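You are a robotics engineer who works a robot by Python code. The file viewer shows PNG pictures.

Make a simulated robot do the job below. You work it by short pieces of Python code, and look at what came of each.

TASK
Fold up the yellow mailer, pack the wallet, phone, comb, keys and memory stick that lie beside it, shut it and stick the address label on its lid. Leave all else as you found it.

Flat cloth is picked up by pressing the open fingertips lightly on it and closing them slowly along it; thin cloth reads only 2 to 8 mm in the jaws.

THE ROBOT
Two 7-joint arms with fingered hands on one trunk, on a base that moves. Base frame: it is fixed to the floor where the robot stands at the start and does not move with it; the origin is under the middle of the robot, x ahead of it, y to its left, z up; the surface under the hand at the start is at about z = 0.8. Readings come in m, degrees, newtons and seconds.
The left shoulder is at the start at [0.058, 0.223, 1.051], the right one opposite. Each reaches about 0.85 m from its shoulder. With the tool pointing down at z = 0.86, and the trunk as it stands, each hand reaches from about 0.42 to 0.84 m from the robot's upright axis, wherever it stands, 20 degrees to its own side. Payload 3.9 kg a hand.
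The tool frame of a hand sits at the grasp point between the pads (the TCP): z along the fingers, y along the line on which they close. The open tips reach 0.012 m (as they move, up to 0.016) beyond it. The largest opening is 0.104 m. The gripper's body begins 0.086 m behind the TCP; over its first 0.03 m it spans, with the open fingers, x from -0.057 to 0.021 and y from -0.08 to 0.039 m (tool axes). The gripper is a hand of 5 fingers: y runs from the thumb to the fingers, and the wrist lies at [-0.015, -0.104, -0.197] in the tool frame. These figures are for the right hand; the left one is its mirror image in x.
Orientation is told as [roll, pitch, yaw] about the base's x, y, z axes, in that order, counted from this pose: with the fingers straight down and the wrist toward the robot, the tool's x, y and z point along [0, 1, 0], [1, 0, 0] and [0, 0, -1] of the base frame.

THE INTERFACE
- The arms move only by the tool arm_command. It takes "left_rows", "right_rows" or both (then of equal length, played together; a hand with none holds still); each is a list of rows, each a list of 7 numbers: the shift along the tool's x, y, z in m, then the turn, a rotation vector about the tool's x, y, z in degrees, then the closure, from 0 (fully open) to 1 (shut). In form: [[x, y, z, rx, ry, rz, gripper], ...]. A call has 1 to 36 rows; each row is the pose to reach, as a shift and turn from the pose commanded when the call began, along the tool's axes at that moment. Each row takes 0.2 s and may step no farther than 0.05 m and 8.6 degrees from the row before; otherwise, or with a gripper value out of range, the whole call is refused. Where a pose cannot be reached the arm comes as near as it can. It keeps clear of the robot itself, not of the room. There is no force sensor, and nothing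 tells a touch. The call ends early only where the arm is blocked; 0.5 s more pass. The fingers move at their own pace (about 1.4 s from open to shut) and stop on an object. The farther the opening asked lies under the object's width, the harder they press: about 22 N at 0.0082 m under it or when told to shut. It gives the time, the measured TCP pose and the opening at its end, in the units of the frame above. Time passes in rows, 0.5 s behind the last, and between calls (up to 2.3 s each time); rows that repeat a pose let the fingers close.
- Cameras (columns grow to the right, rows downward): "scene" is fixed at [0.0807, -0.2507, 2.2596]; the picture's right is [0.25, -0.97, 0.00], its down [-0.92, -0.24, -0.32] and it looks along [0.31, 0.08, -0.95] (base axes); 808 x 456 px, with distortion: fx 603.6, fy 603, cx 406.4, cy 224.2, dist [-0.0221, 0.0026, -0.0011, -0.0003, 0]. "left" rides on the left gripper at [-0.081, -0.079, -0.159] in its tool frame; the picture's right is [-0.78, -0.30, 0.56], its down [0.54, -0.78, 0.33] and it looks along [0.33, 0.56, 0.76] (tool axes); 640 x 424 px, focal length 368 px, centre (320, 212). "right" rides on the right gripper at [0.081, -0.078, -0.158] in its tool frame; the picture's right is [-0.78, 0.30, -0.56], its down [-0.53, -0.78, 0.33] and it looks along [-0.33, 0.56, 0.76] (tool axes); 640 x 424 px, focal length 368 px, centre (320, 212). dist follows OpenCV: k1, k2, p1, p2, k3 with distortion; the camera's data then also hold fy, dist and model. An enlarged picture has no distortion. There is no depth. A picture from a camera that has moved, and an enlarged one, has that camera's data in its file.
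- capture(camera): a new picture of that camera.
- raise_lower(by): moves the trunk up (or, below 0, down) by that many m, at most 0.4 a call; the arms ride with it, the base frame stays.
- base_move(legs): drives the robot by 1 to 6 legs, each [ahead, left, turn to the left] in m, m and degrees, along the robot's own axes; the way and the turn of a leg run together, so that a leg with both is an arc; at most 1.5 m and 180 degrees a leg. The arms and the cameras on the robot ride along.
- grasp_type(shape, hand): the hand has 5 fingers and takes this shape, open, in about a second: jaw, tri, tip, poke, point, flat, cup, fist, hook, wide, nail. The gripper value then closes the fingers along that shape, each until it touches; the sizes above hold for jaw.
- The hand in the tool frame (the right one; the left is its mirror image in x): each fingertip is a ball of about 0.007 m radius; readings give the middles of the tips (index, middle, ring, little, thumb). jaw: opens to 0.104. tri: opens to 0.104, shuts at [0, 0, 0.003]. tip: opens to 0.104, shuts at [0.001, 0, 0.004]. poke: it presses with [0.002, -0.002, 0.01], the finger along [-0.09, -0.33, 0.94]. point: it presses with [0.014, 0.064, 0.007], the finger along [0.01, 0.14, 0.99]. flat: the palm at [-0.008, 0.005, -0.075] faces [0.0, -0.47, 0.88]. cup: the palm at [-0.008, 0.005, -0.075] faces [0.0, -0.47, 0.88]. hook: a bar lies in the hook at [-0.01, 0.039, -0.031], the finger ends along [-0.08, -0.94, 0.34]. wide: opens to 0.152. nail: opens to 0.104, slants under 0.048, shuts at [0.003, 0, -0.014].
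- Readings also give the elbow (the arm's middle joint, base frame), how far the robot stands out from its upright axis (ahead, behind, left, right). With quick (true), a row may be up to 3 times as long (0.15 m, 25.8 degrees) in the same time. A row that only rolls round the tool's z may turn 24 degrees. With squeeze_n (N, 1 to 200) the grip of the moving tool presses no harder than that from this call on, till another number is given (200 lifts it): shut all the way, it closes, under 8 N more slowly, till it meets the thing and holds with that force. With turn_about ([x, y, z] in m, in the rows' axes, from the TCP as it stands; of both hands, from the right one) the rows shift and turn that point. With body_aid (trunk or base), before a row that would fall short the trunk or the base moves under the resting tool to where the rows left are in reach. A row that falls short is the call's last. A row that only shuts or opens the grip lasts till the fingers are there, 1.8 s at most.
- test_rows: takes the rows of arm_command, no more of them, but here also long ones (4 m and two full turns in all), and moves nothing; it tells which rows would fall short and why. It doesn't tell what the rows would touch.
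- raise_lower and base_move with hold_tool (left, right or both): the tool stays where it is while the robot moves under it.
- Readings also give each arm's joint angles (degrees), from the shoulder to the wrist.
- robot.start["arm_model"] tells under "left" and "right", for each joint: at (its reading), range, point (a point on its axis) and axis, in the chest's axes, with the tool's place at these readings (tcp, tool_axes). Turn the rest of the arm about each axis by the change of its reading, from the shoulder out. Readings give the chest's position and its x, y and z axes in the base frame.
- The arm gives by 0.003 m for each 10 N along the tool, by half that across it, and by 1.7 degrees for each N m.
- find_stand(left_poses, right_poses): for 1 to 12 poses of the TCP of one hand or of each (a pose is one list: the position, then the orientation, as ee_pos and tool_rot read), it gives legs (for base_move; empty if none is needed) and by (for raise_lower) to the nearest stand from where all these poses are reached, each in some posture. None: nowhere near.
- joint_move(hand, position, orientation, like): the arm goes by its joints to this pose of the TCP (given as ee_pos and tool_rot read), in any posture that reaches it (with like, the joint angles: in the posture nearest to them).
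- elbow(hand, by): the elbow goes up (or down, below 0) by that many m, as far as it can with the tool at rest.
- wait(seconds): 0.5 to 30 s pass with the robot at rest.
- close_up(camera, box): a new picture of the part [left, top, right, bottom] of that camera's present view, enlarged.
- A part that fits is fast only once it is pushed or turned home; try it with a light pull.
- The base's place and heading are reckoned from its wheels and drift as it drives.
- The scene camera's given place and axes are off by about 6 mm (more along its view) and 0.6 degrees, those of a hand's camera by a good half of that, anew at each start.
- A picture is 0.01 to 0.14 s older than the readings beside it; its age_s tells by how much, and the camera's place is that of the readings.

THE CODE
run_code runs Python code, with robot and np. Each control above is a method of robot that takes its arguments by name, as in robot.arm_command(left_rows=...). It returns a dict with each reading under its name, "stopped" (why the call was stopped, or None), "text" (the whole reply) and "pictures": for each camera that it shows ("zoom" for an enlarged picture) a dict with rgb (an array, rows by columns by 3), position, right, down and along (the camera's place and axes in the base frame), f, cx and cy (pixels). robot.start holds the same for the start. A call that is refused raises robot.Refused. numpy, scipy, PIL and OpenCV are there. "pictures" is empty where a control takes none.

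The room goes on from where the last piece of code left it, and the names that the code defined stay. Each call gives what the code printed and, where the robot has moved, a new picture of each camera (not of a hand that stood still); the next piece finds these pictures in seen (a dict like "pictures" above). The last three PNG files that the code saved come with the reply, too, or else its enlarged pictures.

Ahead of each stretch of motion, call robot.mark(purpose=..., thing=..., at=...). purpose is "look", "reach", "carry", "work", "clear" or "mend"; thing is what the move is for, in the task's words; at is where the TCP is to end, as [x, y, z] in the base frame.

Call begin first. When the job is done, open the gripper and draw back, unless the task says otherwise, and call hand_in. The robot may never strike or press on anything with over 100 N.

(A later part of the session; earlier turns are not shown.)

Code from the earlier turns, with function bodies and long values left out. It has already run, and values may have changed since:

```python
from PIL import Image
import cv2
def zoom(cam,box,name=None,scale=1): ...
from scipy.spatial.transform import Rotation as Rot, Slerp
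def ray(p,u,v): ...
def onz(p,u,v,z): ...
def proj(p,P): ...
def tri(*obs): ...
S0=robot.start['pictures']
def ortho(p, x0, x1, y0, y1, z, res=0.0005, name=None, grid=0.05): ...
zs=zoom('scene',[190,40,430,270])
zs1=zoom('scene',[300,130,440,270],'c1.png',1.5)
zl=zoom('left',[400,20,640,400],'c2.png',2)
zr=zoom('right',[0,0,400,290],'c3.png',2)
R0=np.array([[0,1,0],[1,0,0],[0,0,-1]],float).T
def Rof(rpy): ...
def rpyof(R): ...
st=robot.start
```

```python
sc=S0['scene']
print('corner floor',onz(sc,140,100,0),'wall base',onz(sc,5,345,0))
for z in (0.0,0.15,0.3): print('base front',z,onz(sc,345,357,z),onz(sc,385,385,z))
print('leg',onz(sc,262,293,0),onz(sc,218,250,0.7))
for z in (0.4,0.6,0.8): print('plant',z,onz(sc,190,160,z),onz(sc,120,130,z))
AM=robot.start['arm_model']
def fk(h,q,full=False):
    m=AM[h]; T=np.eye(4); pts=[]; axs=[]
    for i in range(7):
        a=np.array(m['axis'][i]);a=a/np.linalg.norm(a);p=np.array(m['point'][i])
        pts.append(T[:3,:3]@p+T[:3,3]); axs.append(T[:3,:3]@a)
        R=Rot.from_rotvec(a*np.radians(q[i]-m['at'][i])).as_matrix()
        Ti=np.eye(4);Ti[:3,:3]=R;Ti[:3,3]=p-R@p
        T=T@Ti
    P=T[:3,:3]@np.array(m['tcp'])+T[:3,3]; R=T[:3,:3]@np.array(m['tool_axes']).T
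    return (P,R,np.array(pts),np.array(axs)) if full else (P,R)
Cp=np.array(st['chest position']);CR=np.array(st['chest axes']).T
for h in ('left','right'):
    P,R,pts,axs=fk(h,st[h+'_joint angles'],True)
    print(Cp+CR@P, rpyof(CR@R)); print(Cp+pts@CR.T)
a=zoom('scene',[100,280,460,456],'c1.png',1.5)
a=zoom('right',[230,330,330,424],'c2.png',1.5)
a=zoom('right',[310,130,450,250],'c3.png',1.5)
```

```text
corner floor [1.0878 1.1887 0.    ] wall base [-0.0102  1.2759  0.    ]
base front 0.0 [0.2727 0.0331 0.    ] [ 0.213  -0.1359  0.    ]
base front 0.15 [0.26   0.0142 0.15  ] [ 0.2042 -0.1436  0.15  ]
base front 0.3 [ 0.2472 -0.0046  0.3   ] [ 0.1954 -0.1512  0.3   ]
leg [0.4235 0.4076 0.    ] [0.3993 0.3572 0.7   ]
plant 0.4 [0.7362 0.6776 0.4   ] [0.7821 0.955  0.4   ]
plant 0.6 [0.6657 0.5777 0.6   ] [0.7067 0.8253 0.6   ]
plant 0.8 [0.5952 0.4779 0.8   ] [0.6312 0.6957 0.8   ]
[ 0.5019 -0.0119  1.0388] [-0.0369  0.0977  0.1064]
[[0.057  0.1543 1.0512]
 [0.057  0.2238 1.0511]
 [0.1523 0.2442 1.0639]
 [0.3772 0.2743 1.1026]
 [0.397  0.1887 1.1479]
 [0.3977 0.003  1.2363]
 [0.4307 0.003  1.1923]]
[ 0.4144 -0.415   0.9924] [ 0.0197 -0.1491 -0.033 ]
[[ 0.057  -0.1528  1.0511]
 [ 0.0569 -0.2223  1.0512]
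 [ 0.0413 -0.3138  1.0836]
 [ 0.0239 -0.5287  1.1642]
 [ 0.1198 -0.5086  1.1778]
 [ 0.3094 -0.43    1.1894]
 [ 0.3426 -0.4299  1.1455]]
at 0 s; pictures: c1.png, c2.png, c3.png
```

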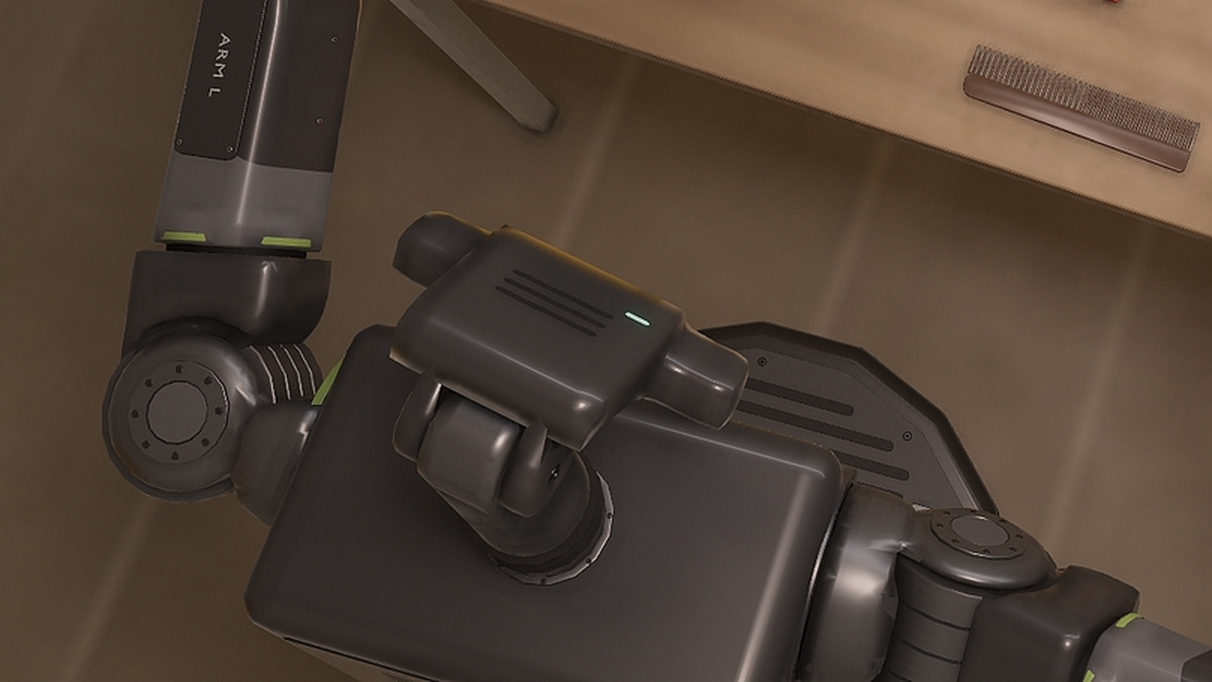

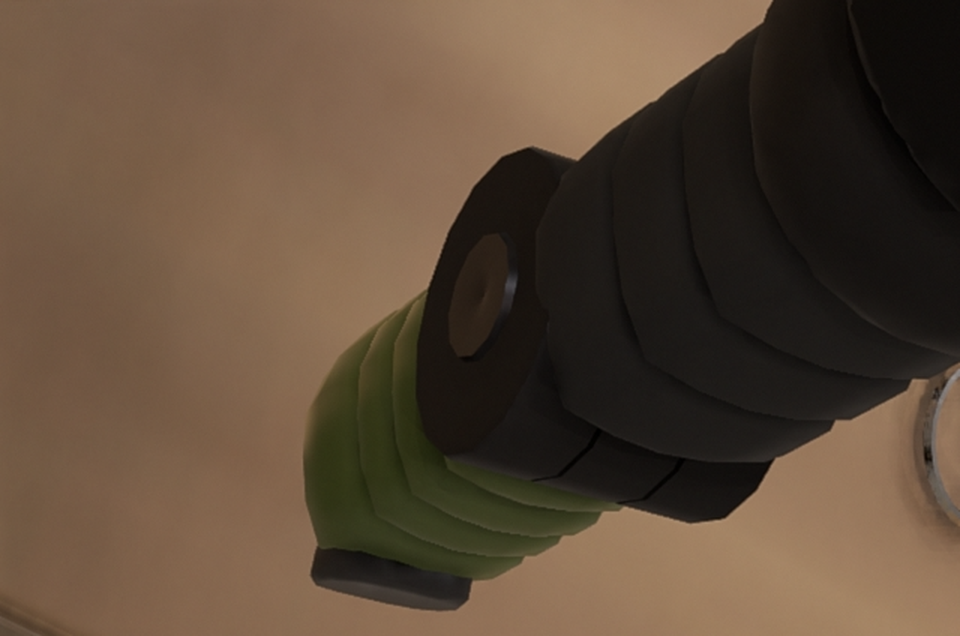

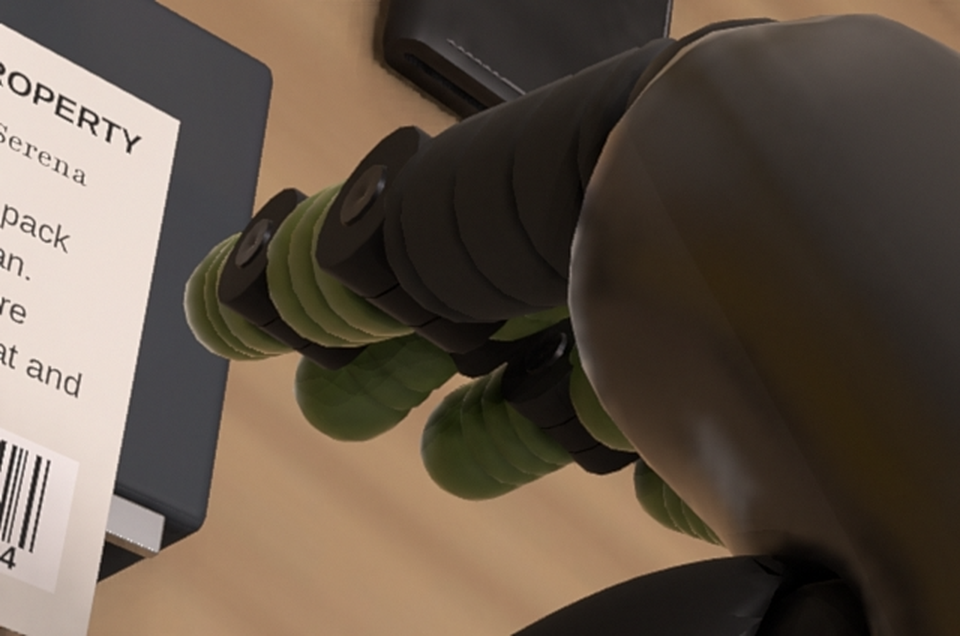

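```python
import time
CMD={h:[np.array(st[h+'_ee_pos'],float),Rof(st[h+'_tool_rot']),0.0] for h in ('left','right')}
LAST={'r':st}
def meas(h,r=None):
    r=r or LAST['r']; return np.array(r[h+'_ee_pos'],float),Rof(r[h+'_tool_rot'])
def ik(h,P,R,q0=None,C=None,iters=200,wq=0.0):
    r=LAST['r']
    if C is None: C=(np.array(r['chest position']),np.array(r['chest axes']).T)
    Pc=C[1].T@(np.array(P)-C[0]); Rc=C[1].T@R
    q=np.array(q0 if q0 is not None else r[h+'_joint angles'],float); rg=np.array(AM[h]['range'])
    for i in range(iters):
        p,Rr,pts,axs=fk(h,q,True)
        e=np.r_[Pc-p,0.25*Rot.from_matrix(Rc@Rr.T).as_rotvec()]
        if np.linalg.norm(e)<2e-4: break
        J=np.vstack([np.cross(axs,p-pts).T,0.25*axs.T])
        W=np.ones(7)
        for k in range(2):
            Jw=J*W
            dq=np.degrees(W*(Jw.T@np.linalg.solve(Jw@Jw.T+1e-4*np.eye(6),e)))
            hit=((q<=rg[:,0]+2.01)&(dq<0))|((q>=rg[:,1]-2.01)&(dq>0))
            if not hit.any(): break
            W[hit]=0
        dq*=min(1,8/(np.abs(dq).max()+1e-9))
        q=np.clip(q+dq,rg[:,0]+2,rg[:,1]-2)
    return q,np.linalg.norm(e),C[0]+pts@C[1].T
tests={'right':[((0.46,0.10,.81),(0,0,0)),((0.60,-0.15,.81),(0,0,90)),((0.73,-0.05,.81),(0,0,90)),((0.62,0.1,.81),(0,0,45)),((0.62,0.15,.81),(0,0,90)),((0.62,-0.22,.81),(0,0,90)),((0.78,-0.53,.81),(0,0,0)),((0.42,-0.6,.81),(0,0,0)),((0.42,-0.2,.81),(0,0,0)),((0.83,-0.02,.81),(0,0,90))],
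'left':[((0.62,0.22,.81),(0,0,0)),((0.60,0.44,.81),(0,0,-90)),((0.73,0.35,.81),(0,0,-90)),((0.62,0.15,.81),(0,0,-90)),((0.46,0.2,.81),(0,0,0)),((0.83,0.33,.81),(0,0,-90))]}
for dx,dy in ((0,0),(0.06,0.12),(0.12,0.14)):
    print('shift',dx,dy)
    for h in tests:
        for P,e in tests[h]:
            q,err,pts=ik(h,P,Rof(e),C=(Cp+[dx,dy,0],CR))
            print(h,P,e,q.round(0),round(err,3),pts[3].round(2))
```

```text
shift 0 0
right (0.46, 0.1, 0.81) (0, 0, 0) [-64. 145.  68. 126.  52. -56. 104.] 0.152 [ 0.33 -0.4   1.12]
right (0.6, -0.15, 0.81) (0, 0, 90) [-64. 145.  53.  74. 151. -51. -80.] 0.029 [ 0.33 -0.4   1.12]
right (0.73, -0.05, 0.81) (0, 0, 90) [-64. 145.  58.  78. 148. -35. -75.] 0.155 [ 0.33 -0.4   1.12]
right (0.62, 0.1, 0.81) (0, 0, 45) [-64. 145.  63. 103.  74. -22.  38.] 0.16 [ 0.33 -0.4   1.12]
right (0.62, 0.15, 0.81) (0, 0, 90) [-64. 145.  64. 100. 131. -21. -49.] 0.21 [ 0.33 -0.4   1.12]
right (0.62, -0.22, 0.81) (0, 0, 90) [-64. 145.  46.  63. 162. -59. -93.] 0.026 [ 0.33 -0.4   1.12]
right (0.78, -0.53, 0.81) (0, 0, 0) [-64. 145.  20.  40. 162. -26. -24.] 0.076 [ 0.32 -0.4   1.11]
right (0.42, -0.6, 0.81) (0, 0, 0) [ 47. 102. -56.  91. 110. -36. -16.] 0.0 [ 0.03 -0.55  1.1 ]
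right (0.42, -0.2, 0.81) (0, 0, 0) [-41. 134.  33. 138.  44. -56. 107.] 0.0 [ 0.25 -0.45  1.19]
right (0.83, -0.02, 0.81) (0, 0, 90) [-64. 145.  58.  75. 153. -30. -82.] 0.239 [ 0.33 -0.4   1.12]
left (0.62, 0.22, 0.81) (0, 0, 0) [ 81.  44. -71.  94.  50. -71.  49.] 0.0 [0.29 0.44 0.98]
left (0.6, 0.44, 0.81) (0, 0, -90) [  91.   35.  -55.   12.   93. -103. -110.] 0.011 [0.34 0.38 1.03]
left (0.73, 0.35, 0.81) (0, 0, -90) [  95.   20.  -58.    4.   93.  -91. -106.] 0.075 [0.36 0.34 1.03]
left (0.62, 0.15, 0.81) (0, 0, -90) [ 83.  26. -60.  54.  98. -84. -67.] 0.0 [0.35 0.35 0.97]
left (0.46, 0.2, 0.81) (0, 0, 0) [ 75.  58. -72. 130.  44. -83.  70.] 0.0 [0.23 0.49 0.98]
left (0.83, 0.33, 0.81) (0, 0, -90) [  95.   16.  -57.    4.   92.  -83. -104.] 0.146 [0.37 0.32 1.03]
shift 0.06 0.12
right (0.46, 0.1, 0.81) (0, 0, 0) [-64. 145.  66. 136.  51. -71. 109.] 0.059 [ 0.39 -0.28  1.12]
right (0.6, -0.15, 0.81) (0, 0, 90) [-62. 133.  50.  76. 150. -61. -88.] 0.0 [ 0.34 -0.33  1.11]
right (0.73, -0.05, 0.81) (0, 0, 90) [-64. 145.  52.  68. 155. -50. -85.] 0.071 [ 0.39 -0.28  1.12]
right (0.62, 0.1, 0.81) (0, 0, 45) [-64. 145.  61. 104.  77. -30.  34.] 0.046 [ 0.39 -0.28  1.12]
right (0.62, 0.15, 0.81) (0, 0, 90) [-64. 145.  62.  98. 131. -30. -50.] 0.099 [ 0.39 -0.28  1.12]
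right (0.62, -0.22, 0.81) (0, 0, 90) [-64. 134.  46.  60. 156. -71. -99.] 0.0 [ 0.35 -0.33  1.1 ]
right (0.78, -0.53, 0.81) (0, 0, 0) [-64. 134.  24.  36. 162. -30. -37.] 0.084 [ 0.35 -0.33  1.1 ]
right (0.42, -0.6, 0.81) (0, 0, 0) [ 65. 100. -74.  66. 132. -48. -50.] 0.0 [ 0.09 -0.43  1.08]
right (0.42, -0.2, 0.81) (0, 0, 0) [ 54.  96. -58. 142.  51. -57.  60.] 0.009 [ 0.11 -0.43  1.07]
right (0.83, -0.02, 0.81) (0, 0, 90) [-64. 145.  54.  68. 154. -42. -86.] 0.152 [ 0.39 -0.28  1.12]
left (0.62, 0.22, 0.81) (0, 0, 0) [ 83.  34. -76. 105.  43. -84.  69.] 0.0 [0.39 0.51 0.97]
left (0.6, 0.44, 0.81) (0, 0, -90) [ 74.  52. -54.  70. 106. -90. -75.] 0.0 [0.32 0.59 0.97]
left (0.73, 0.35, 0.81) (0, 0, -90) [ 93.  15. -60.  12.  98. -91. -94.] 0.006 [0.44 0.39 1.03]
left (0.62, 0.15, 0.81) (0, 0, -90) [ 80.  23. -65.  74.  94. -75. -46.] 0.0 [0.41 0.45 0.96]
left (0.46, 0.2, 0.81) (0, 0, 0) [  80.   35.  -81.  136.   40. -103.   91.] 0.0 [0.38 0.51 0.96]
left (0.83, 0.33, 0.81) (0, 0, -90) [ 94.   9. -59.   6.  96. -82. -96.] 0.079 [0.44 0.4  1.02]
shift 0.12 0.14
right (0.46, 0.1, 0.81) (0, 0, 0) [-64. 145.  67. 142.  54. -76. 113.] 0.054 [ 0.45 -0.26  1.12]
right (0.6, -0.15, 0.81) (0, 0, 90) [ 54.  51. -29.  90.  97. -95. -63.] 0.0 [ 0.34 -0.33  0.91]
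right (0.73, -0.05, 0.81) (0, 0, 90) [-64. 145.  50.  68. 156. -56. -86.] 0.024 [ 0.45 -0.26  1.12]
right (0.62, 0.1, 0.81) (0, 0, 45) [-64. 145.  62. 111.  69. -36.  45.] 0.009 [ 0.45 -0.26  1.12]
right (0.62, 0.15, 0.81) (0, 0, 90) [-64. 145.  62. 103. 126. -31. -43.] 0.058 [ 0.45 -0.26  1.12]
right (0.62, -0.22, 0.81) (0, 0, 90) [  58.   52.  -28.   76.   96. -101.  -75.] 0.0 [ 0.34 -0.34  0.92]
right (0.78, -0.53, 0.81) (0, 0, 0) [-64. 128.  26.  36. 162. -35. -43.] 0.056 [ 0.38 -0.33  1.09]
right (0.42, -0.6, 0.81) (0, 0, 0) [ 76. 106. -87.  65. 136. -51. -57.] 0.0 [ 0.11 -0.4   1.08]
right (0.42, -0.2, 0.81) (0, 0, 0) [ 96. 110. -99. 142.  63. -52.  39.] 0.037 [ 0.09 -0.4   1.05]
right (0.83, -0.02, 0.81) (0, 0, 90) [-64. 145.  53.  67. 155. -47. -86.] 0.102 [ 0.45 -0.26  1.12]
left (0.62, 0.22, 0.81) (0, 0, 0) [ 82.  33. -78. 117.  41. -91.  78.] 0.0 [0.45 0.53 0.97]
left (0.6, 0.44, 0.81) (0, 0, -90) [ 68.  61. -53.  90. 109. -83. -67.] 0.0 [0.33 0.64 0.97]
left (0.73, 0.35, 0.81) (0, 0, -90) [ 82.  32. -59.  55. 100. -87. -72.] 0.0 [0.45 0.52 0.97]
left (0.62, 0.15, 0.81) (0, 0, -90) [ 78.  27. -67.  90.  90. -71. -34.] 0.0 [0.46 0.49 0.95]
left (0.46, 0.2, 0.81) (0, 0, 0) [  82.   26.  -86.  142.   41. -113.  104.] 0.006 [0.47 0.49 0.96]
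left (0.83, 0.33, 0.81) (0, 0, -90) [ 95.   8. -59.   4.  96. -87. -96.] 0.033 [0.5  0.41 1.02]
at 0 s; pictures: none, as the robot has not moved
```

```python
def show(r,hs=('left','right')):
    LAST['r']=r
    if r.get('stopped'): print('STOPPED',r['stopped'])
    for h in hs:
        p,R=meas(h,r)
        print(h,p,r[h+'_tool_rot'],'gap',r[h+'_finger_gap'],'err mm',((p-CMD[h][0])*1000).round(1),'deg',np.degrees(Rot.from_matrix(R@CMD[h][1].T).as_rotvec()).round(1),'q',r[h+'_joint angles'])
def sync(h):
    p,R=meas(h); CMD[h][0]=p; CMD[h][1]=R
robot.mark(purpose='reach',thing='yellow mailer',at=[0.60,0.125,1.04])
r=robot.grasp_type(shape='nail',hand='left')
r=robot.grasp_type(shape='nail',hand='right')
r=robot.base_move(legs=[[0.09,0.14,0]])
LAST['r']=r; sync('left'); sync('right')
print(r['text'])
```

```text
t: 4.0
left_ee_pos: [0.5938, 0.1255, 1.037]
left_tool_rot: [0.1, 0.1, -0.2]
left_finger_gap: 0.1038
left_shape: nail
left_fingertips: [[-0.0016, 0.0575, 0.0022], [0.009, -0.0036, -0.0466], [0.0256, -0.0076, -0.0551], [0.0366, -0.0089, -0.0617], [0.0, -0.0605, 0.0026]]
left_joint angles: [107.3, 11.9, -64.6, 97.4, 62.2, -110.0, 74.0]
left_elbow: [0.472, 0.412, 1.1029]
right_ee_pos: [0.5047, -0.2785, 0.9904]
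right_tool_rot: [0.2, 0.1, -0.4]
right_finger_gap: 0.104
right_shape: nail
right_fingertips: [[0.0012, 0.0586, 0.0024], [-0.0097, -0.0044, -0.0471], [-0.025, -0.0071, -0.0552], [-0.0361, -0.0077, -0.0617], [-0.0004, -0.0603, 0.002]]
right_joint angles: [35.2, 111.5, -12.2, 119.0, 98.6, -59.3, 26.4]
right_elbow: [0.1131, -0.3888, 1.1612]
trunk travel left (down, up): [-0.175, 0.216]
robot x, y, heading: [0.0909, 0.1401, -0.1]
stands out: [0.571, 0.424, 0.336, 0.607]
chest position: [0.1105, 0.1397, 1.0572]
chest axes: [[0.9859, -0.004, -0.1675], [0.0045, 1.0, 0.0022], [0.1675, -0.0029, 0.9859]]
at 4 s; pictures: scene, right, left
```

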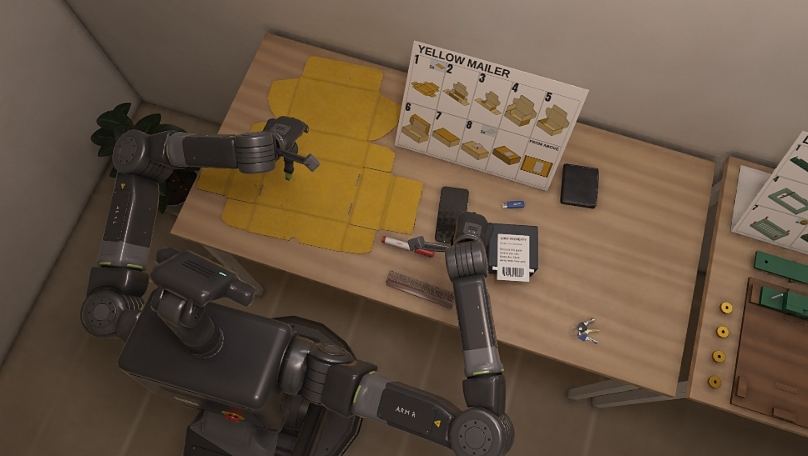

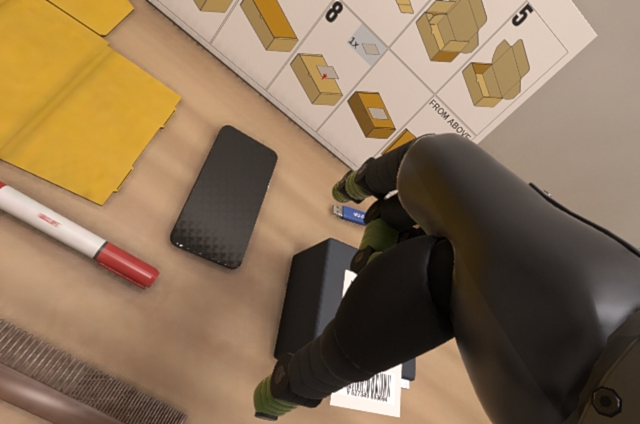

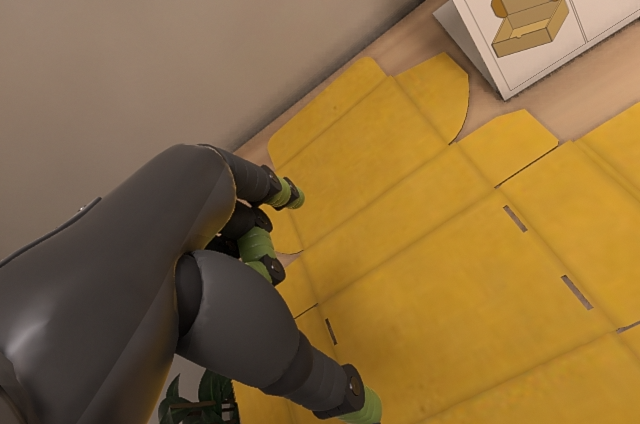

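```python
S1=dict(seen)
zs=zoom('scene',[185,45,435,265]); 
ortho(zs,0.40,1.02,-0.2,0.48,0.802,0.0006,'o1.png')
ortho(S1['left'],0.40,1.02,-0.2,0.48,0.802,0.0006,'o2.png')
ortho(S1['right'],0.40,1.02,-0.5,0.18,0.802,0.0006,'o3.png');
```

```text
at 4 s; pictures: o1.png, o2.png, o3.png
```

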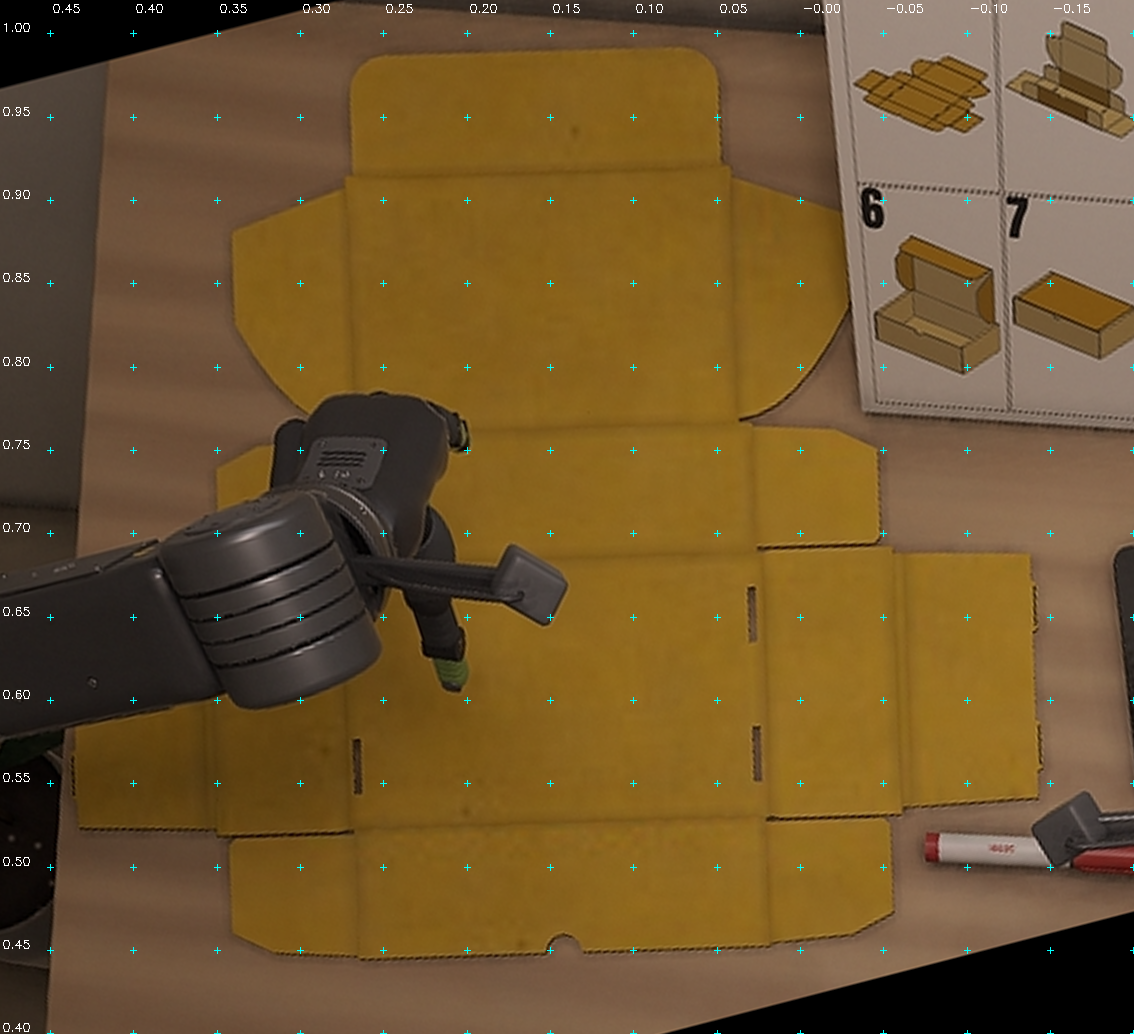

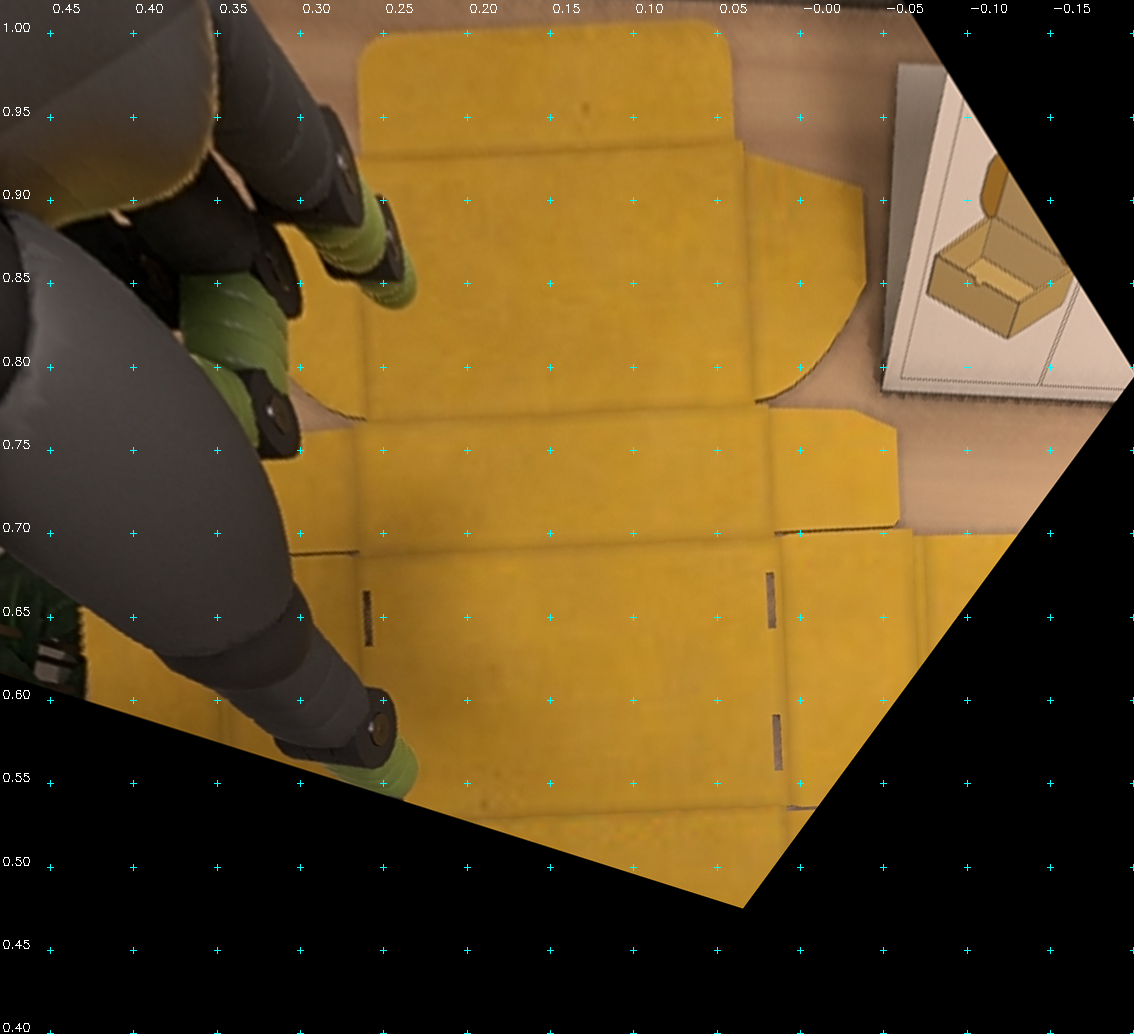

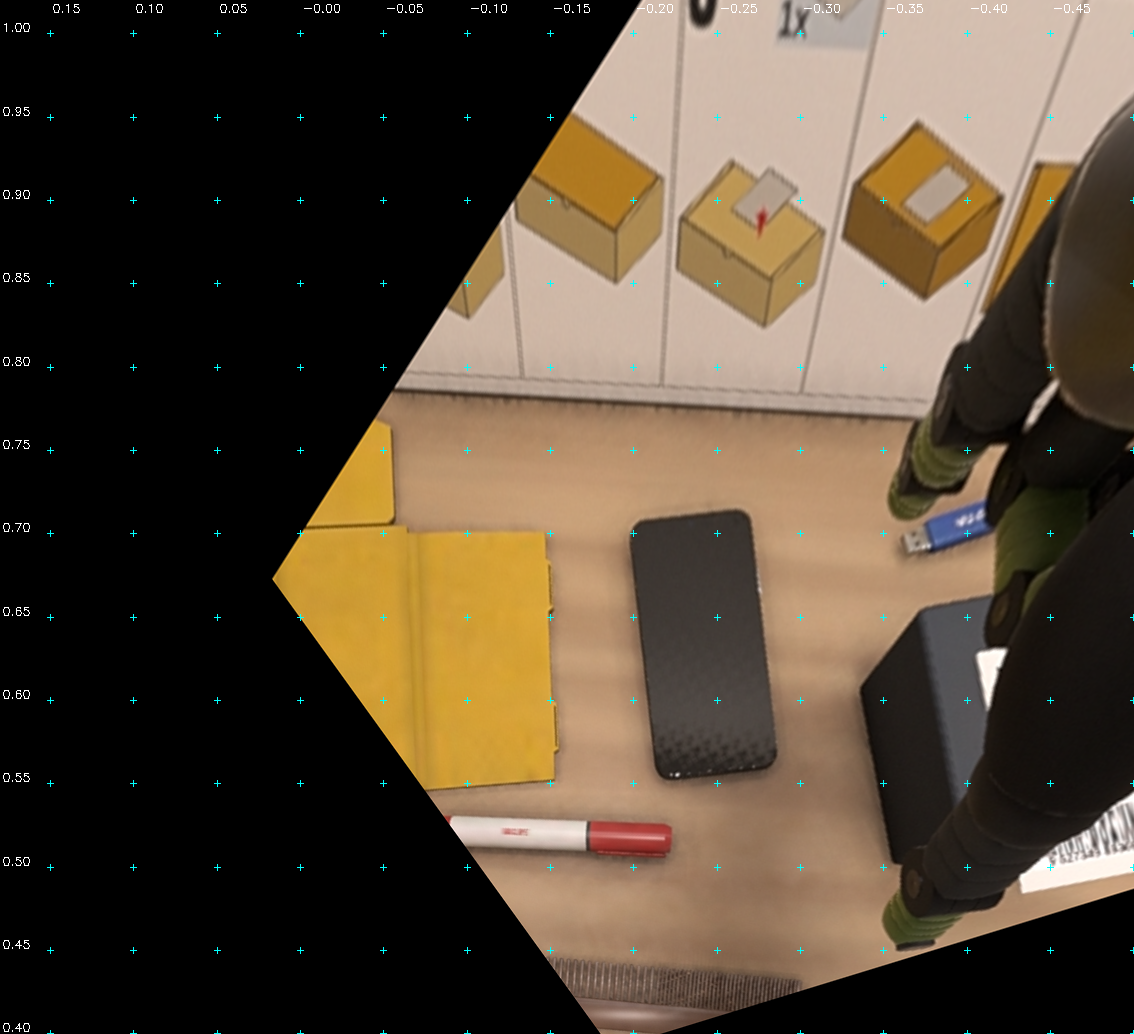

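```python
from scipy.optimize import least_squares
def o2w(c,r,x1=1.02,y1=0.48,res=0.0006,z=0.802): return np.array([x1-r*res,y1-c*res,z])
M=[((752,587),(769,572)),((753,642),(771,627)),((756,726),(775,714)),((758,781),(777,769)),((879,447),(894,427)),((892,547),(910,528)),((1038,798),(1054,780)),((730,165),(742,141)),((575,131),(586,108)),((465,812),(485,804)),((1029,555),(1045,533))]
uv=np.array([proj(zs,o2w(*a))[0] for a,b in M]); W=np.array([o2w(*b) for a,b in M])
def camfix(p,x):
    q=dict(p); R=Rot.from_rotvec(x[:3]).as_matrix()
    for k in ('right','down','along'): q[k]=R@np.array(p[k])
    q['position']=np.array(p['position'])+x[3:6]; return q
res=least_squares(lambda x:np.r_[((proj(camfix(zs,x),W)-uv)/1.5).ravel(),x[:3]/0.008,x[3:]/np.array([.007,.007,.012])],np.zeros(6))
SCX=res.x; print(np.degrees(SCX[:3]),SCX[3:],(proj(camfix(zs,SCX),W)-uv).round(1).T)
def szoom(box,name=None,scale=1): return camfix(zoom('scene',box,name,scale),SCX)
def re(c,r): 
    u,v=proj(zs,o2w(c,r))[0]; return onz(camfix(zs,SCX),u,v,0.802)
pts={'slotRB0':(752,587),'slotRF1':(758,781),'slotLF1':(358,794),'slotLF0':(357,739),'fwL':(360,959),'fwR':(771,946),'notch':(565,953),'earFR':(894,912),'earFL':(233,935),'swRF':(902,813),'swLF':(217,836),'inRF':(1038,798),'inLF':(80,829),'swRB':(892,547),'inRB':(1029,555),'earBR':(879,447),'earBR2':(881,540),'lidR':(730,165),'lidL':(346,178),'tuck':(540,50),'bwR':(752,422),'flapL0':(233,230),'flapL1':(235,322),'cRF':(767,816),'cLF':(355,830),'cRB':(758,549)}
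Wp={k:re(*v) for k,v in pts.items()}
d=Wp['inLF']-Wp['inRF']; yaw=np.arctan2(-d[0],d[1]); print(np.degrees(yaw))
Rz=lambda a:Rot.from_euler('z',a,degrees=True).as_matrix()
BOX={'yaw':np.degrees(yaw)}
mid=(Wp['inLF']+Wp['inRF'])/2
uu=(Rz(BOX['yaw']).T@((Wp['inRB']-Wp['inRF'])/2))[0]
BOX['c']=mid+Rz(BOX['yaw'])@np.array([uu,0,0]); BOX['c'][2]=0.801
print(BOX)
def B(u,v,z=0): return BOX['c']+Rz(BOX['yaw'])@np.array([u,v,z])
def toB(P): return Rz(BOX['yaw']).T@(np.array(P)-BOX['c'])
for k in Wp: print(k,(toB(Wp[k])*1000).round(1))
def Rb(yaw=0,tilt=0,lean=0):
    # yaw in box frame; tilt>0: fingers point ahead (wrist lower); lean: about the tool's y line
    return Rz(BOX['yaw']+yaw)@Rot.from_euler('x',lean,degrees=True).as_matrix()@Rot.from_euler('y',-tilt,degrees=True).as_matrix()@R0
QN=[75,45,-65,110,60,-80,40]
for P,R in ((B(-.14,-.07,.01),Rb(0,10)),(B(-.14,-.07,.01),Rb(20,10)),(B(-.14,-.07,.01),Rb(0,0)),(B(-.04,-.07,.07),Rb(0,10)),(B(-.14,-.07,.06),Rb(10,10))):
    q,e,p=ik('right',P,R,QN); print(q.round(),round(e,4),p[3],p[5])
q,e,p=ik('left',B(0,.07,0),Rb(-80)); print(q.round(),round(e,4),p[3],p[5])
```

```text
[-0.5078 -0.4426  0.4249] [-0.0036 -0.0032  0.008 ] [[ 0.1  0.4  0.2  0.1 -0.3  0.6 -1.7  0.2  0.4  0.7 -0.6]
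 [ 0.6  0.4  1.4  1.2 -0.4 -0.2 -0.8 -1.2 -1.4  1.7 -1.2]]
2.4463403973420648
{'yaw': np.float64(2.4463403973420648), 'c': array([0.6129, 0.1367, 0.801 ])}
slotRB0 [  59.6 -120.3    1. ]
slotRF1 [ -57.9 -119.9    1. ]
slotLF1 [-58. 121.   1.]
slotLF0 [-24.8 120.5   1. ]
fwL [-157.6  123.     1. ]
fwR [-158.  -124.4    1. ]
notch [-158.1   -0.3    1. ]
earFR [-139.8 -199.2    1. ]
earFL [-140.6  198.7    1. ]
swRF [ -80.1 -206.1    1. ]
swLF [-80.6 206.4   1. ]
inRF [ -73.7 -288.4    1. ]
inLF [-73.7 288.4   1. ]
swRB [  81.2 -205.6    1. ]
inRB [  73.7 -288.1    1. ]
earBR [ 142.  -199.8    1. ]
earBR2 [  85.6 -199.1    1. ]
lidR [ 315.9 -115.7    1. ]
lidL [315. 116.   1.]
tuck [389.2  -3.4   1. ]
bwR [ 159.6 -123.7    1. ]
flapL0 [285.5 185.    1. ]
flapL1 [229.8 185.6   1. ]
cRF [ -79.3 -124.6    1. ]
cLF [-79.7 123.5   1. ]
cRB [  82.5 -124.7    1. ]
[  74.   34.  -83.  142.   23. -108.   90.] 0.0069 [ 0.405  -0.247   0.9325] [0.3462 0.0453 0.9872]
[ 77.  46. -83. 142.  29. -82.  72.] 0.0124 [ 0.3717 -0.3026  0.9583] [ 0.3691 -0.0009  0.9876]
[  71.   34.  -73.  139.   36. -108.   84.] 0.0 [ 0.3993 -0.2479  0.922 ] [0.3723 0.0414 1.0083]
[  79.   33.  -69.  127.   34. -100.   75.] 0.0 [ 0.4167 -0.2442  0.9571] [0.4396 0.0443 1.0472]
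[ 91.  38. -83. 142.  42. -95.  86.] 0.0188 [ 0.4132 -0.2701  1.011 ] [0.3658 0.0277 1.0424]
[ 76.  36. -66.  94.  87. -67. -26.] 0.0 [0.408  0.5396 0.9492] [0.6021 0.312  0.9983]
at 4 s; pictures: none, as the robot has not moved
```

```python
def plan(segs):
    cur={h:[CMD[h][0].copy(),CMD[h][1].copy(),CMD[h][2]] for h in CMD}
    hs=[h for h in ('left','right') if any(h[0] in s for s in segs)]
    out={h:[] for h in hs}
    for s in segs:
        v=s.get('v',0.04); w=s.get('w',8.3); n=s.get('n',1); tg={}
        for h in hs:
            t=list(s.get(h[0],(None,None,None)))+[None]*3
            P=cur[h][0] if t[0] is None else np.array(t[0],float); R=cur[h][1] if t[1] is None else t[1]; g=cur[h][2] if t[2] is None else t[2]
            tg[h]=(P,R,g)
            n=max(n,int(np.ceil(np.linalg.norm(P-cur[h][0])/v-1e-6)),int(np.ceil(np.degrees(Rot.from_matrix(R@cur[h][1].T).magnitude())/w-1e-6)))
        for h in hs:
            P,R,g=tg[h]; rv=Rot.from_matrix(R@cur[h][1].T).as_rotvec()
            for k in range(1,n+1):
                a=k/n
                out[h].append((cur[h][0]+a*(P-cur[h][0]),Rot.from_rotvec(rv*a).as_matrix()@cur[h][1],cur[h][2]+a*(g-cur[h][2])))
            cur[h]=[P,R,g]
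    return out
def torows(h,poses,base=None):
    P0,R0_=(CMD[h][0],CMD[h][1]) if base is None else base
    return [[float(x) for x in np.r_[R0_.T@(P-P0),np.degrees(Rot.from_matrix(R0_.T@R).as_rotvec()),np.clip(g,0,1)]] for P,R,g in poses]
def test(segs):
    out=plan(segs); n=len(next(iter(out.values())))
    idx=list(range(n)) if n<=36 else sorted(set(np.linspace(0,n-1,36).round().astype(int)))
    r=robot.test_rows(**{h+'_rows':torows(h,[out[h][i] for i in idx]) for h in out}); print(n,'rows:',r['text'])
def go(segs,quiet=False,**kw):
    out=plan(segs); n=len(next(iter(out.values())))
    for i in range(0,n,36):
        r=robot.arm_command(**{h+'_rows':torows(h,out[h][i:i+36]) for h in out},**kw)
        for h in out: CMD[h]=list(out[h][min(i+36,n)-1])
        LAST['r']=r
        bad=r.get('stopped') or any(np.linalg.norm(meas(h,r)[0]-CMD[h][0])>0.012 for h in out)
        if bad:
            print('!!',r['text']); show(r,list(out)); raise RuntimeError('fell short')
    if not quiet: show(r,list(out))
    return r
def jmove(h,P,R,like=None):
    kw={} if like is None else {'like':[float(x) for x in like]}
    r=robot.joint_move(hand=h,position=[float(x) for x in P],orientation=[float(x) for x in rpyof(R)],**kw)
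    CMD[h][0]=np.array(P,float);CMD[h][1]=R; show(r,[h]); return r
def mark(p,t,at): robot.mark(purpose=p,thing=t,at=[float(x) for x in at])
def tips(h,r=None):
    r=r or LAST['r'];p,R=meas(h,r); return p+np.array(r[h+'_fingertips'])@R.T
segs=[{'l':(B(0,.045,.03),Rb(-88),0)}]
test(segs)
mark('reach','yellow mailer',B(0,.045,.03))
r=go(segs)
mark('reach','yellow mailer',B(-.145,-.07,.11))
q,e,p=ik('right',B(-.145,-.07,.11),Rb(0,0),[71,34,-73,139,36,-108,84]); print(q,e,p[3])
```

```text
11 rows: every row is in reach
left fingertips at the last pose, as now bent (base frame): [[0.614, 0.123, 0.831], [0.62, 0.186, 0.88], [0.635, 0.19, 0.888], [0.646, 0.193, 0.895], [0.606, 0.241, 0.831]]
left [0.6124 0.1813 0.8331] [-0.1, -0.1, -85.5] gap 0.1038 err mm [ 1.4 -0.3  2.1] deg [-0.1  0.1  0.1] q [79.0, 30.2, -63.2, 89.9, 91.3, -73.5, -32.5]
[  90.5476   31.825   -66.8795  139.184    59.8177 -112.7275   90.47  ] 1.4647771508619e-05 [ 0.4321 -0.2393  1.0134]
at 7 s; pictures: scene, left
```

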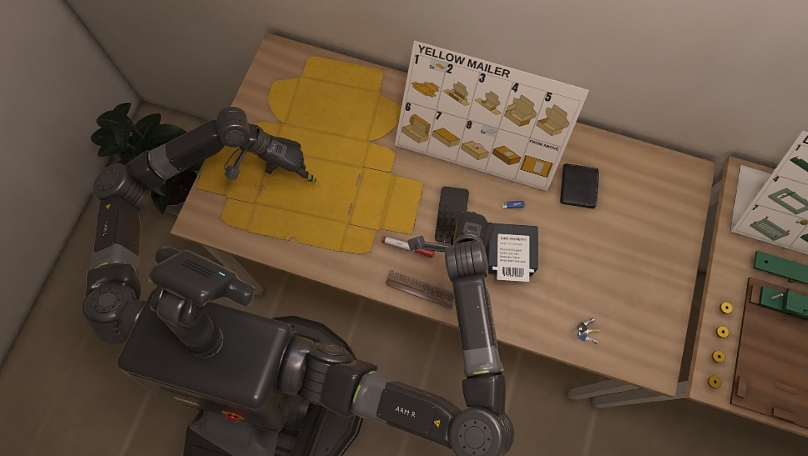

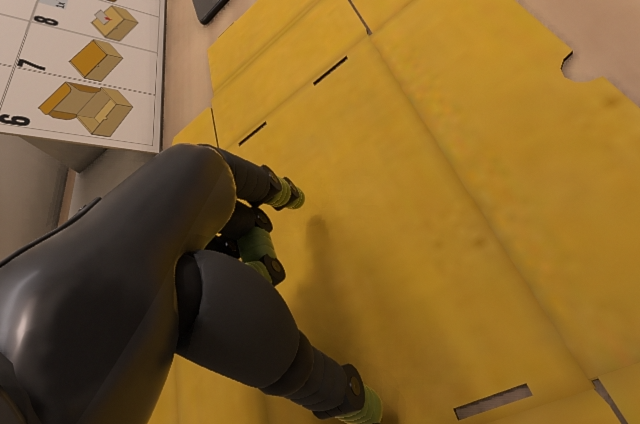

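```python
S2=dict(seen)
def orthoB(p,u0,u1,v0,v1,z,res=0.0004,name=None,grid=0.02):
    us=np.arange(u1,u0,-res); vs=np.arange(v1,v0,-res)
    U,V=np.meshgrid(us,vs,indexing='ij')
    Pw=np.stack([U.ravel(),V.ravel(),np.full(U.size,z)],1)@Rz(BOX['yaw']).T+BOX['c']
    uv=proj(p,Pw); beh=((Pw-p['position'])@np.array(p['along']))<0.02; uv[beh]=-100
    uv=uv.reshape(U.shape+(2,)).astype(np.float32)
    im=cv2.remap(np.ascontiguousarray(p['rgb']),uv[...,0],uv[...,1],cv2.INTER_CUBIC)
    if grid:
        for x in np.arange(np.ceil(u0/grid)*grid,u1,grid):
            r=int(round((u1-x)/res)); cv2.putText(im,'%d'%round(x*1000),(2,r-2),cv2.FONT_HERSHEY_SIMPLEX,0.4,(255,255,255),1)
            for y in np.arange(np.ceil(v0/grid)*grid,v1,grid):
                c=int(round((v1-y)/res)); cv2.drawMarker(im,(c,r),(0,255,255),cv2.MARKER_CROSS,5,1)
        for y in np.arange(np.ceil(v0/grid)*grid,v1,grid):
            c=int(round((v1-y)/res)); cv2.putText(im,'%d'%round(y*1000),(c+2,12),cv2.FONT_HERSHEY_SIMPLEX,0.4,(255,255,255),1)
    if name: Image.fromarray(im).save(name)
    return im
orthoB(S2['left'],-0.18,0.18,-0.24,0.2,0.001,0.0004,'o1.png');
# slot ends seen from two places
l1=S1['left'];l2=S2['left'];l0=S0['left']
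for a,b,c in (((505,207),(240,144),(363,211)),((524,231),(266,123),(370,231)),((563,276),(315,83),(390,266)),((590,308),(346,58),(402,291))):
    print(tri((l1,*a),(l2,*b),(l0,*c)))
```

```text
(array([0.6741, 0.0195, 0.8066]), [0.0009, 0.0004, 0.001])
(array([0.6422, 0.0203, 0.8091]), [0.002, 0.001, 0.0019])
(array([0.5903, 0.0167, 0.8082]), [0.0017, 0.0009, 0.0016])
(array([0.5589, 0.0158, 0.8085]), [0.0025, 0.0013, 0.0018])
at 7 s; pictures: o1.png
```

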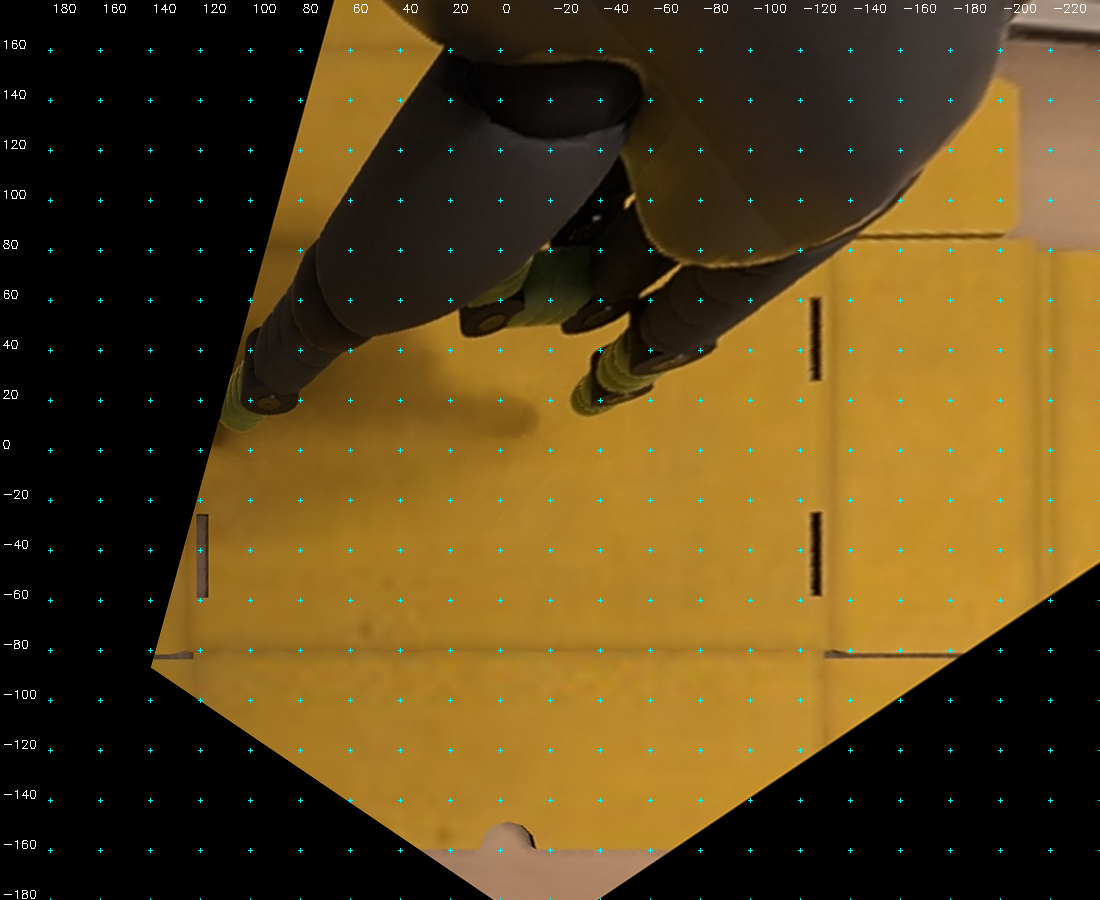

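```python
mark('reach','yellow mailer',B(0,.04,.010))
r=go([{'l':(B(0,.04,.010),None,None),'v':0.008}])
print(r['left_fingertips'],tips('left')[[0,4]])
mark('reach','yellow mailer',B(-.145,-.07,.11))
r=jmove('right',B(-.145,-.07,.11),Rb(0,0),[85,34,-68,139,55,-110,88])
show(r); print(r['left_fingertips'],tips('left')[[0,4]], r['chest position'])
```

```text
left [0.6112 0.1782 0.8111] [-0.1, -0.1, -85.5] gap 0.1038 err mm [0.  1.6 0.1] deg [-0.1  0.1  0.1] q [77.0, 29.7, -64.0, 89.6, 89.8, -71.8, -33.1]
[[-0.0016, 0.0575, 0.0022], [0.009, -0.0036, -0.0466], [0.0256, -0.0076, -0.0551], [0.0366, -0.0089, -0.0617], [0.0, -0.0605, 0.0026]] [[0.6141 0.1207 0.809 ]
 [0.6064 0.2385 0.8084]]
right [0.4706 0.0603 0.9109] [-0.2, -0.2, 2.3] gap 0.104 err mm [-0.4 -0.3 -0.1] deg [-0.2 -0.2 -0.1] q [97.1, 33.4, -72.8, 139.8, 62.8, -108.3, 94.2]
left [0.6112 0.1779 0.813 ] [-0.1, -0.2, -85.5] gap 0.1039 err mm [0.  1.3 2. ] deg [-0.2  0.1  0.1] q [77.9, 30.1, -65.1, 90.0, 90.4, -71.0, -32.8]
right [0.4706 0.0603 0.9109] [-0.2, -0.2, 2.3] gap 0.104 err mm [-0.4 -0.3 -0.1] deg [-0.2 -0.2 -0.1] q [97.1, 33.4, -72.8, 139.8, 62.8, -108.3, 94.2]
[[0.0001, 0.0585, 0.0017], [0.009, -0.0036, -0.0466], [0.0256, -0.0076, -0.0551], [0.0366, -0.0089, -0.0617], [0.0, -0.0605, 0.0026]] [[0.6159 0.1196 0.8115]
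 [0.6064 0.2382 0.8102]] [0.1126, 0.142, 1.056]
at 12 s; pictures: scene, right, left
```

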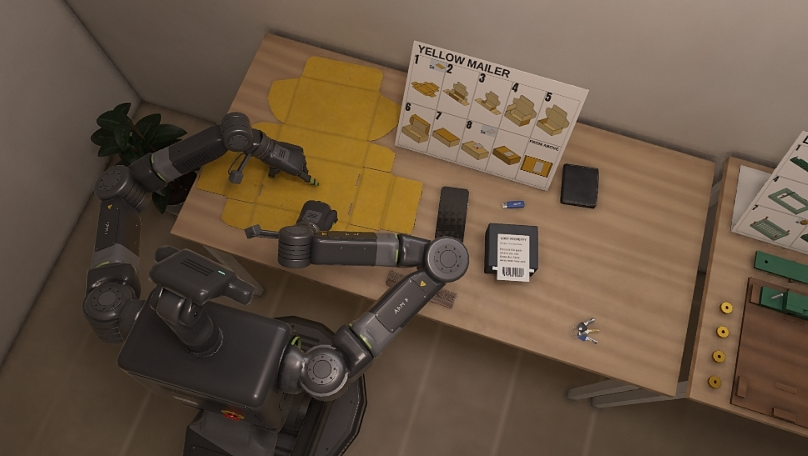

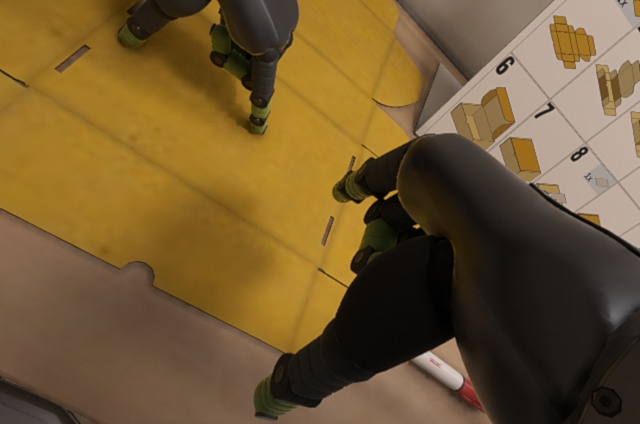

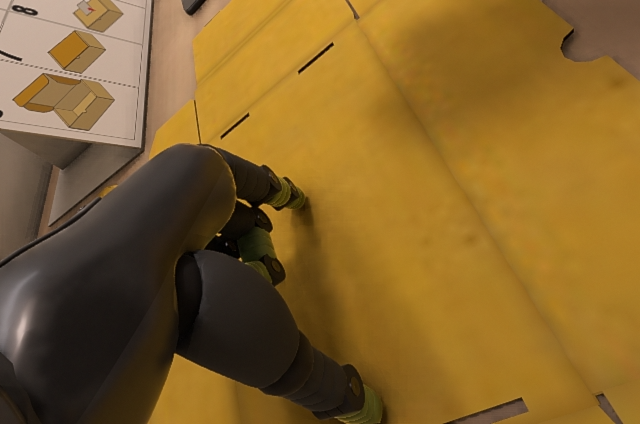

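```python
S3=dict(seen)
a=zoom('right',[100,0,320,150],'c1.png',2)
print(proj(a,tips('left')[[0,4]])*2, proj(S3['left'],tips('left')[[0,4]]))
b=zoom('left',[250,150,370,250],'c2.png',1.5)
orthoB(S3['right'],-0.22,0.18,-0.24,0.2,0.001,0.0004,'o1.png');
```

```text
[[910.462  730.2367]
 [186.1968 234.2178]] [[296.3015 195.0076]
 [368.4933 400.4685]]
at 12 s; pictures: c1.png, c2.png, o1.png
```

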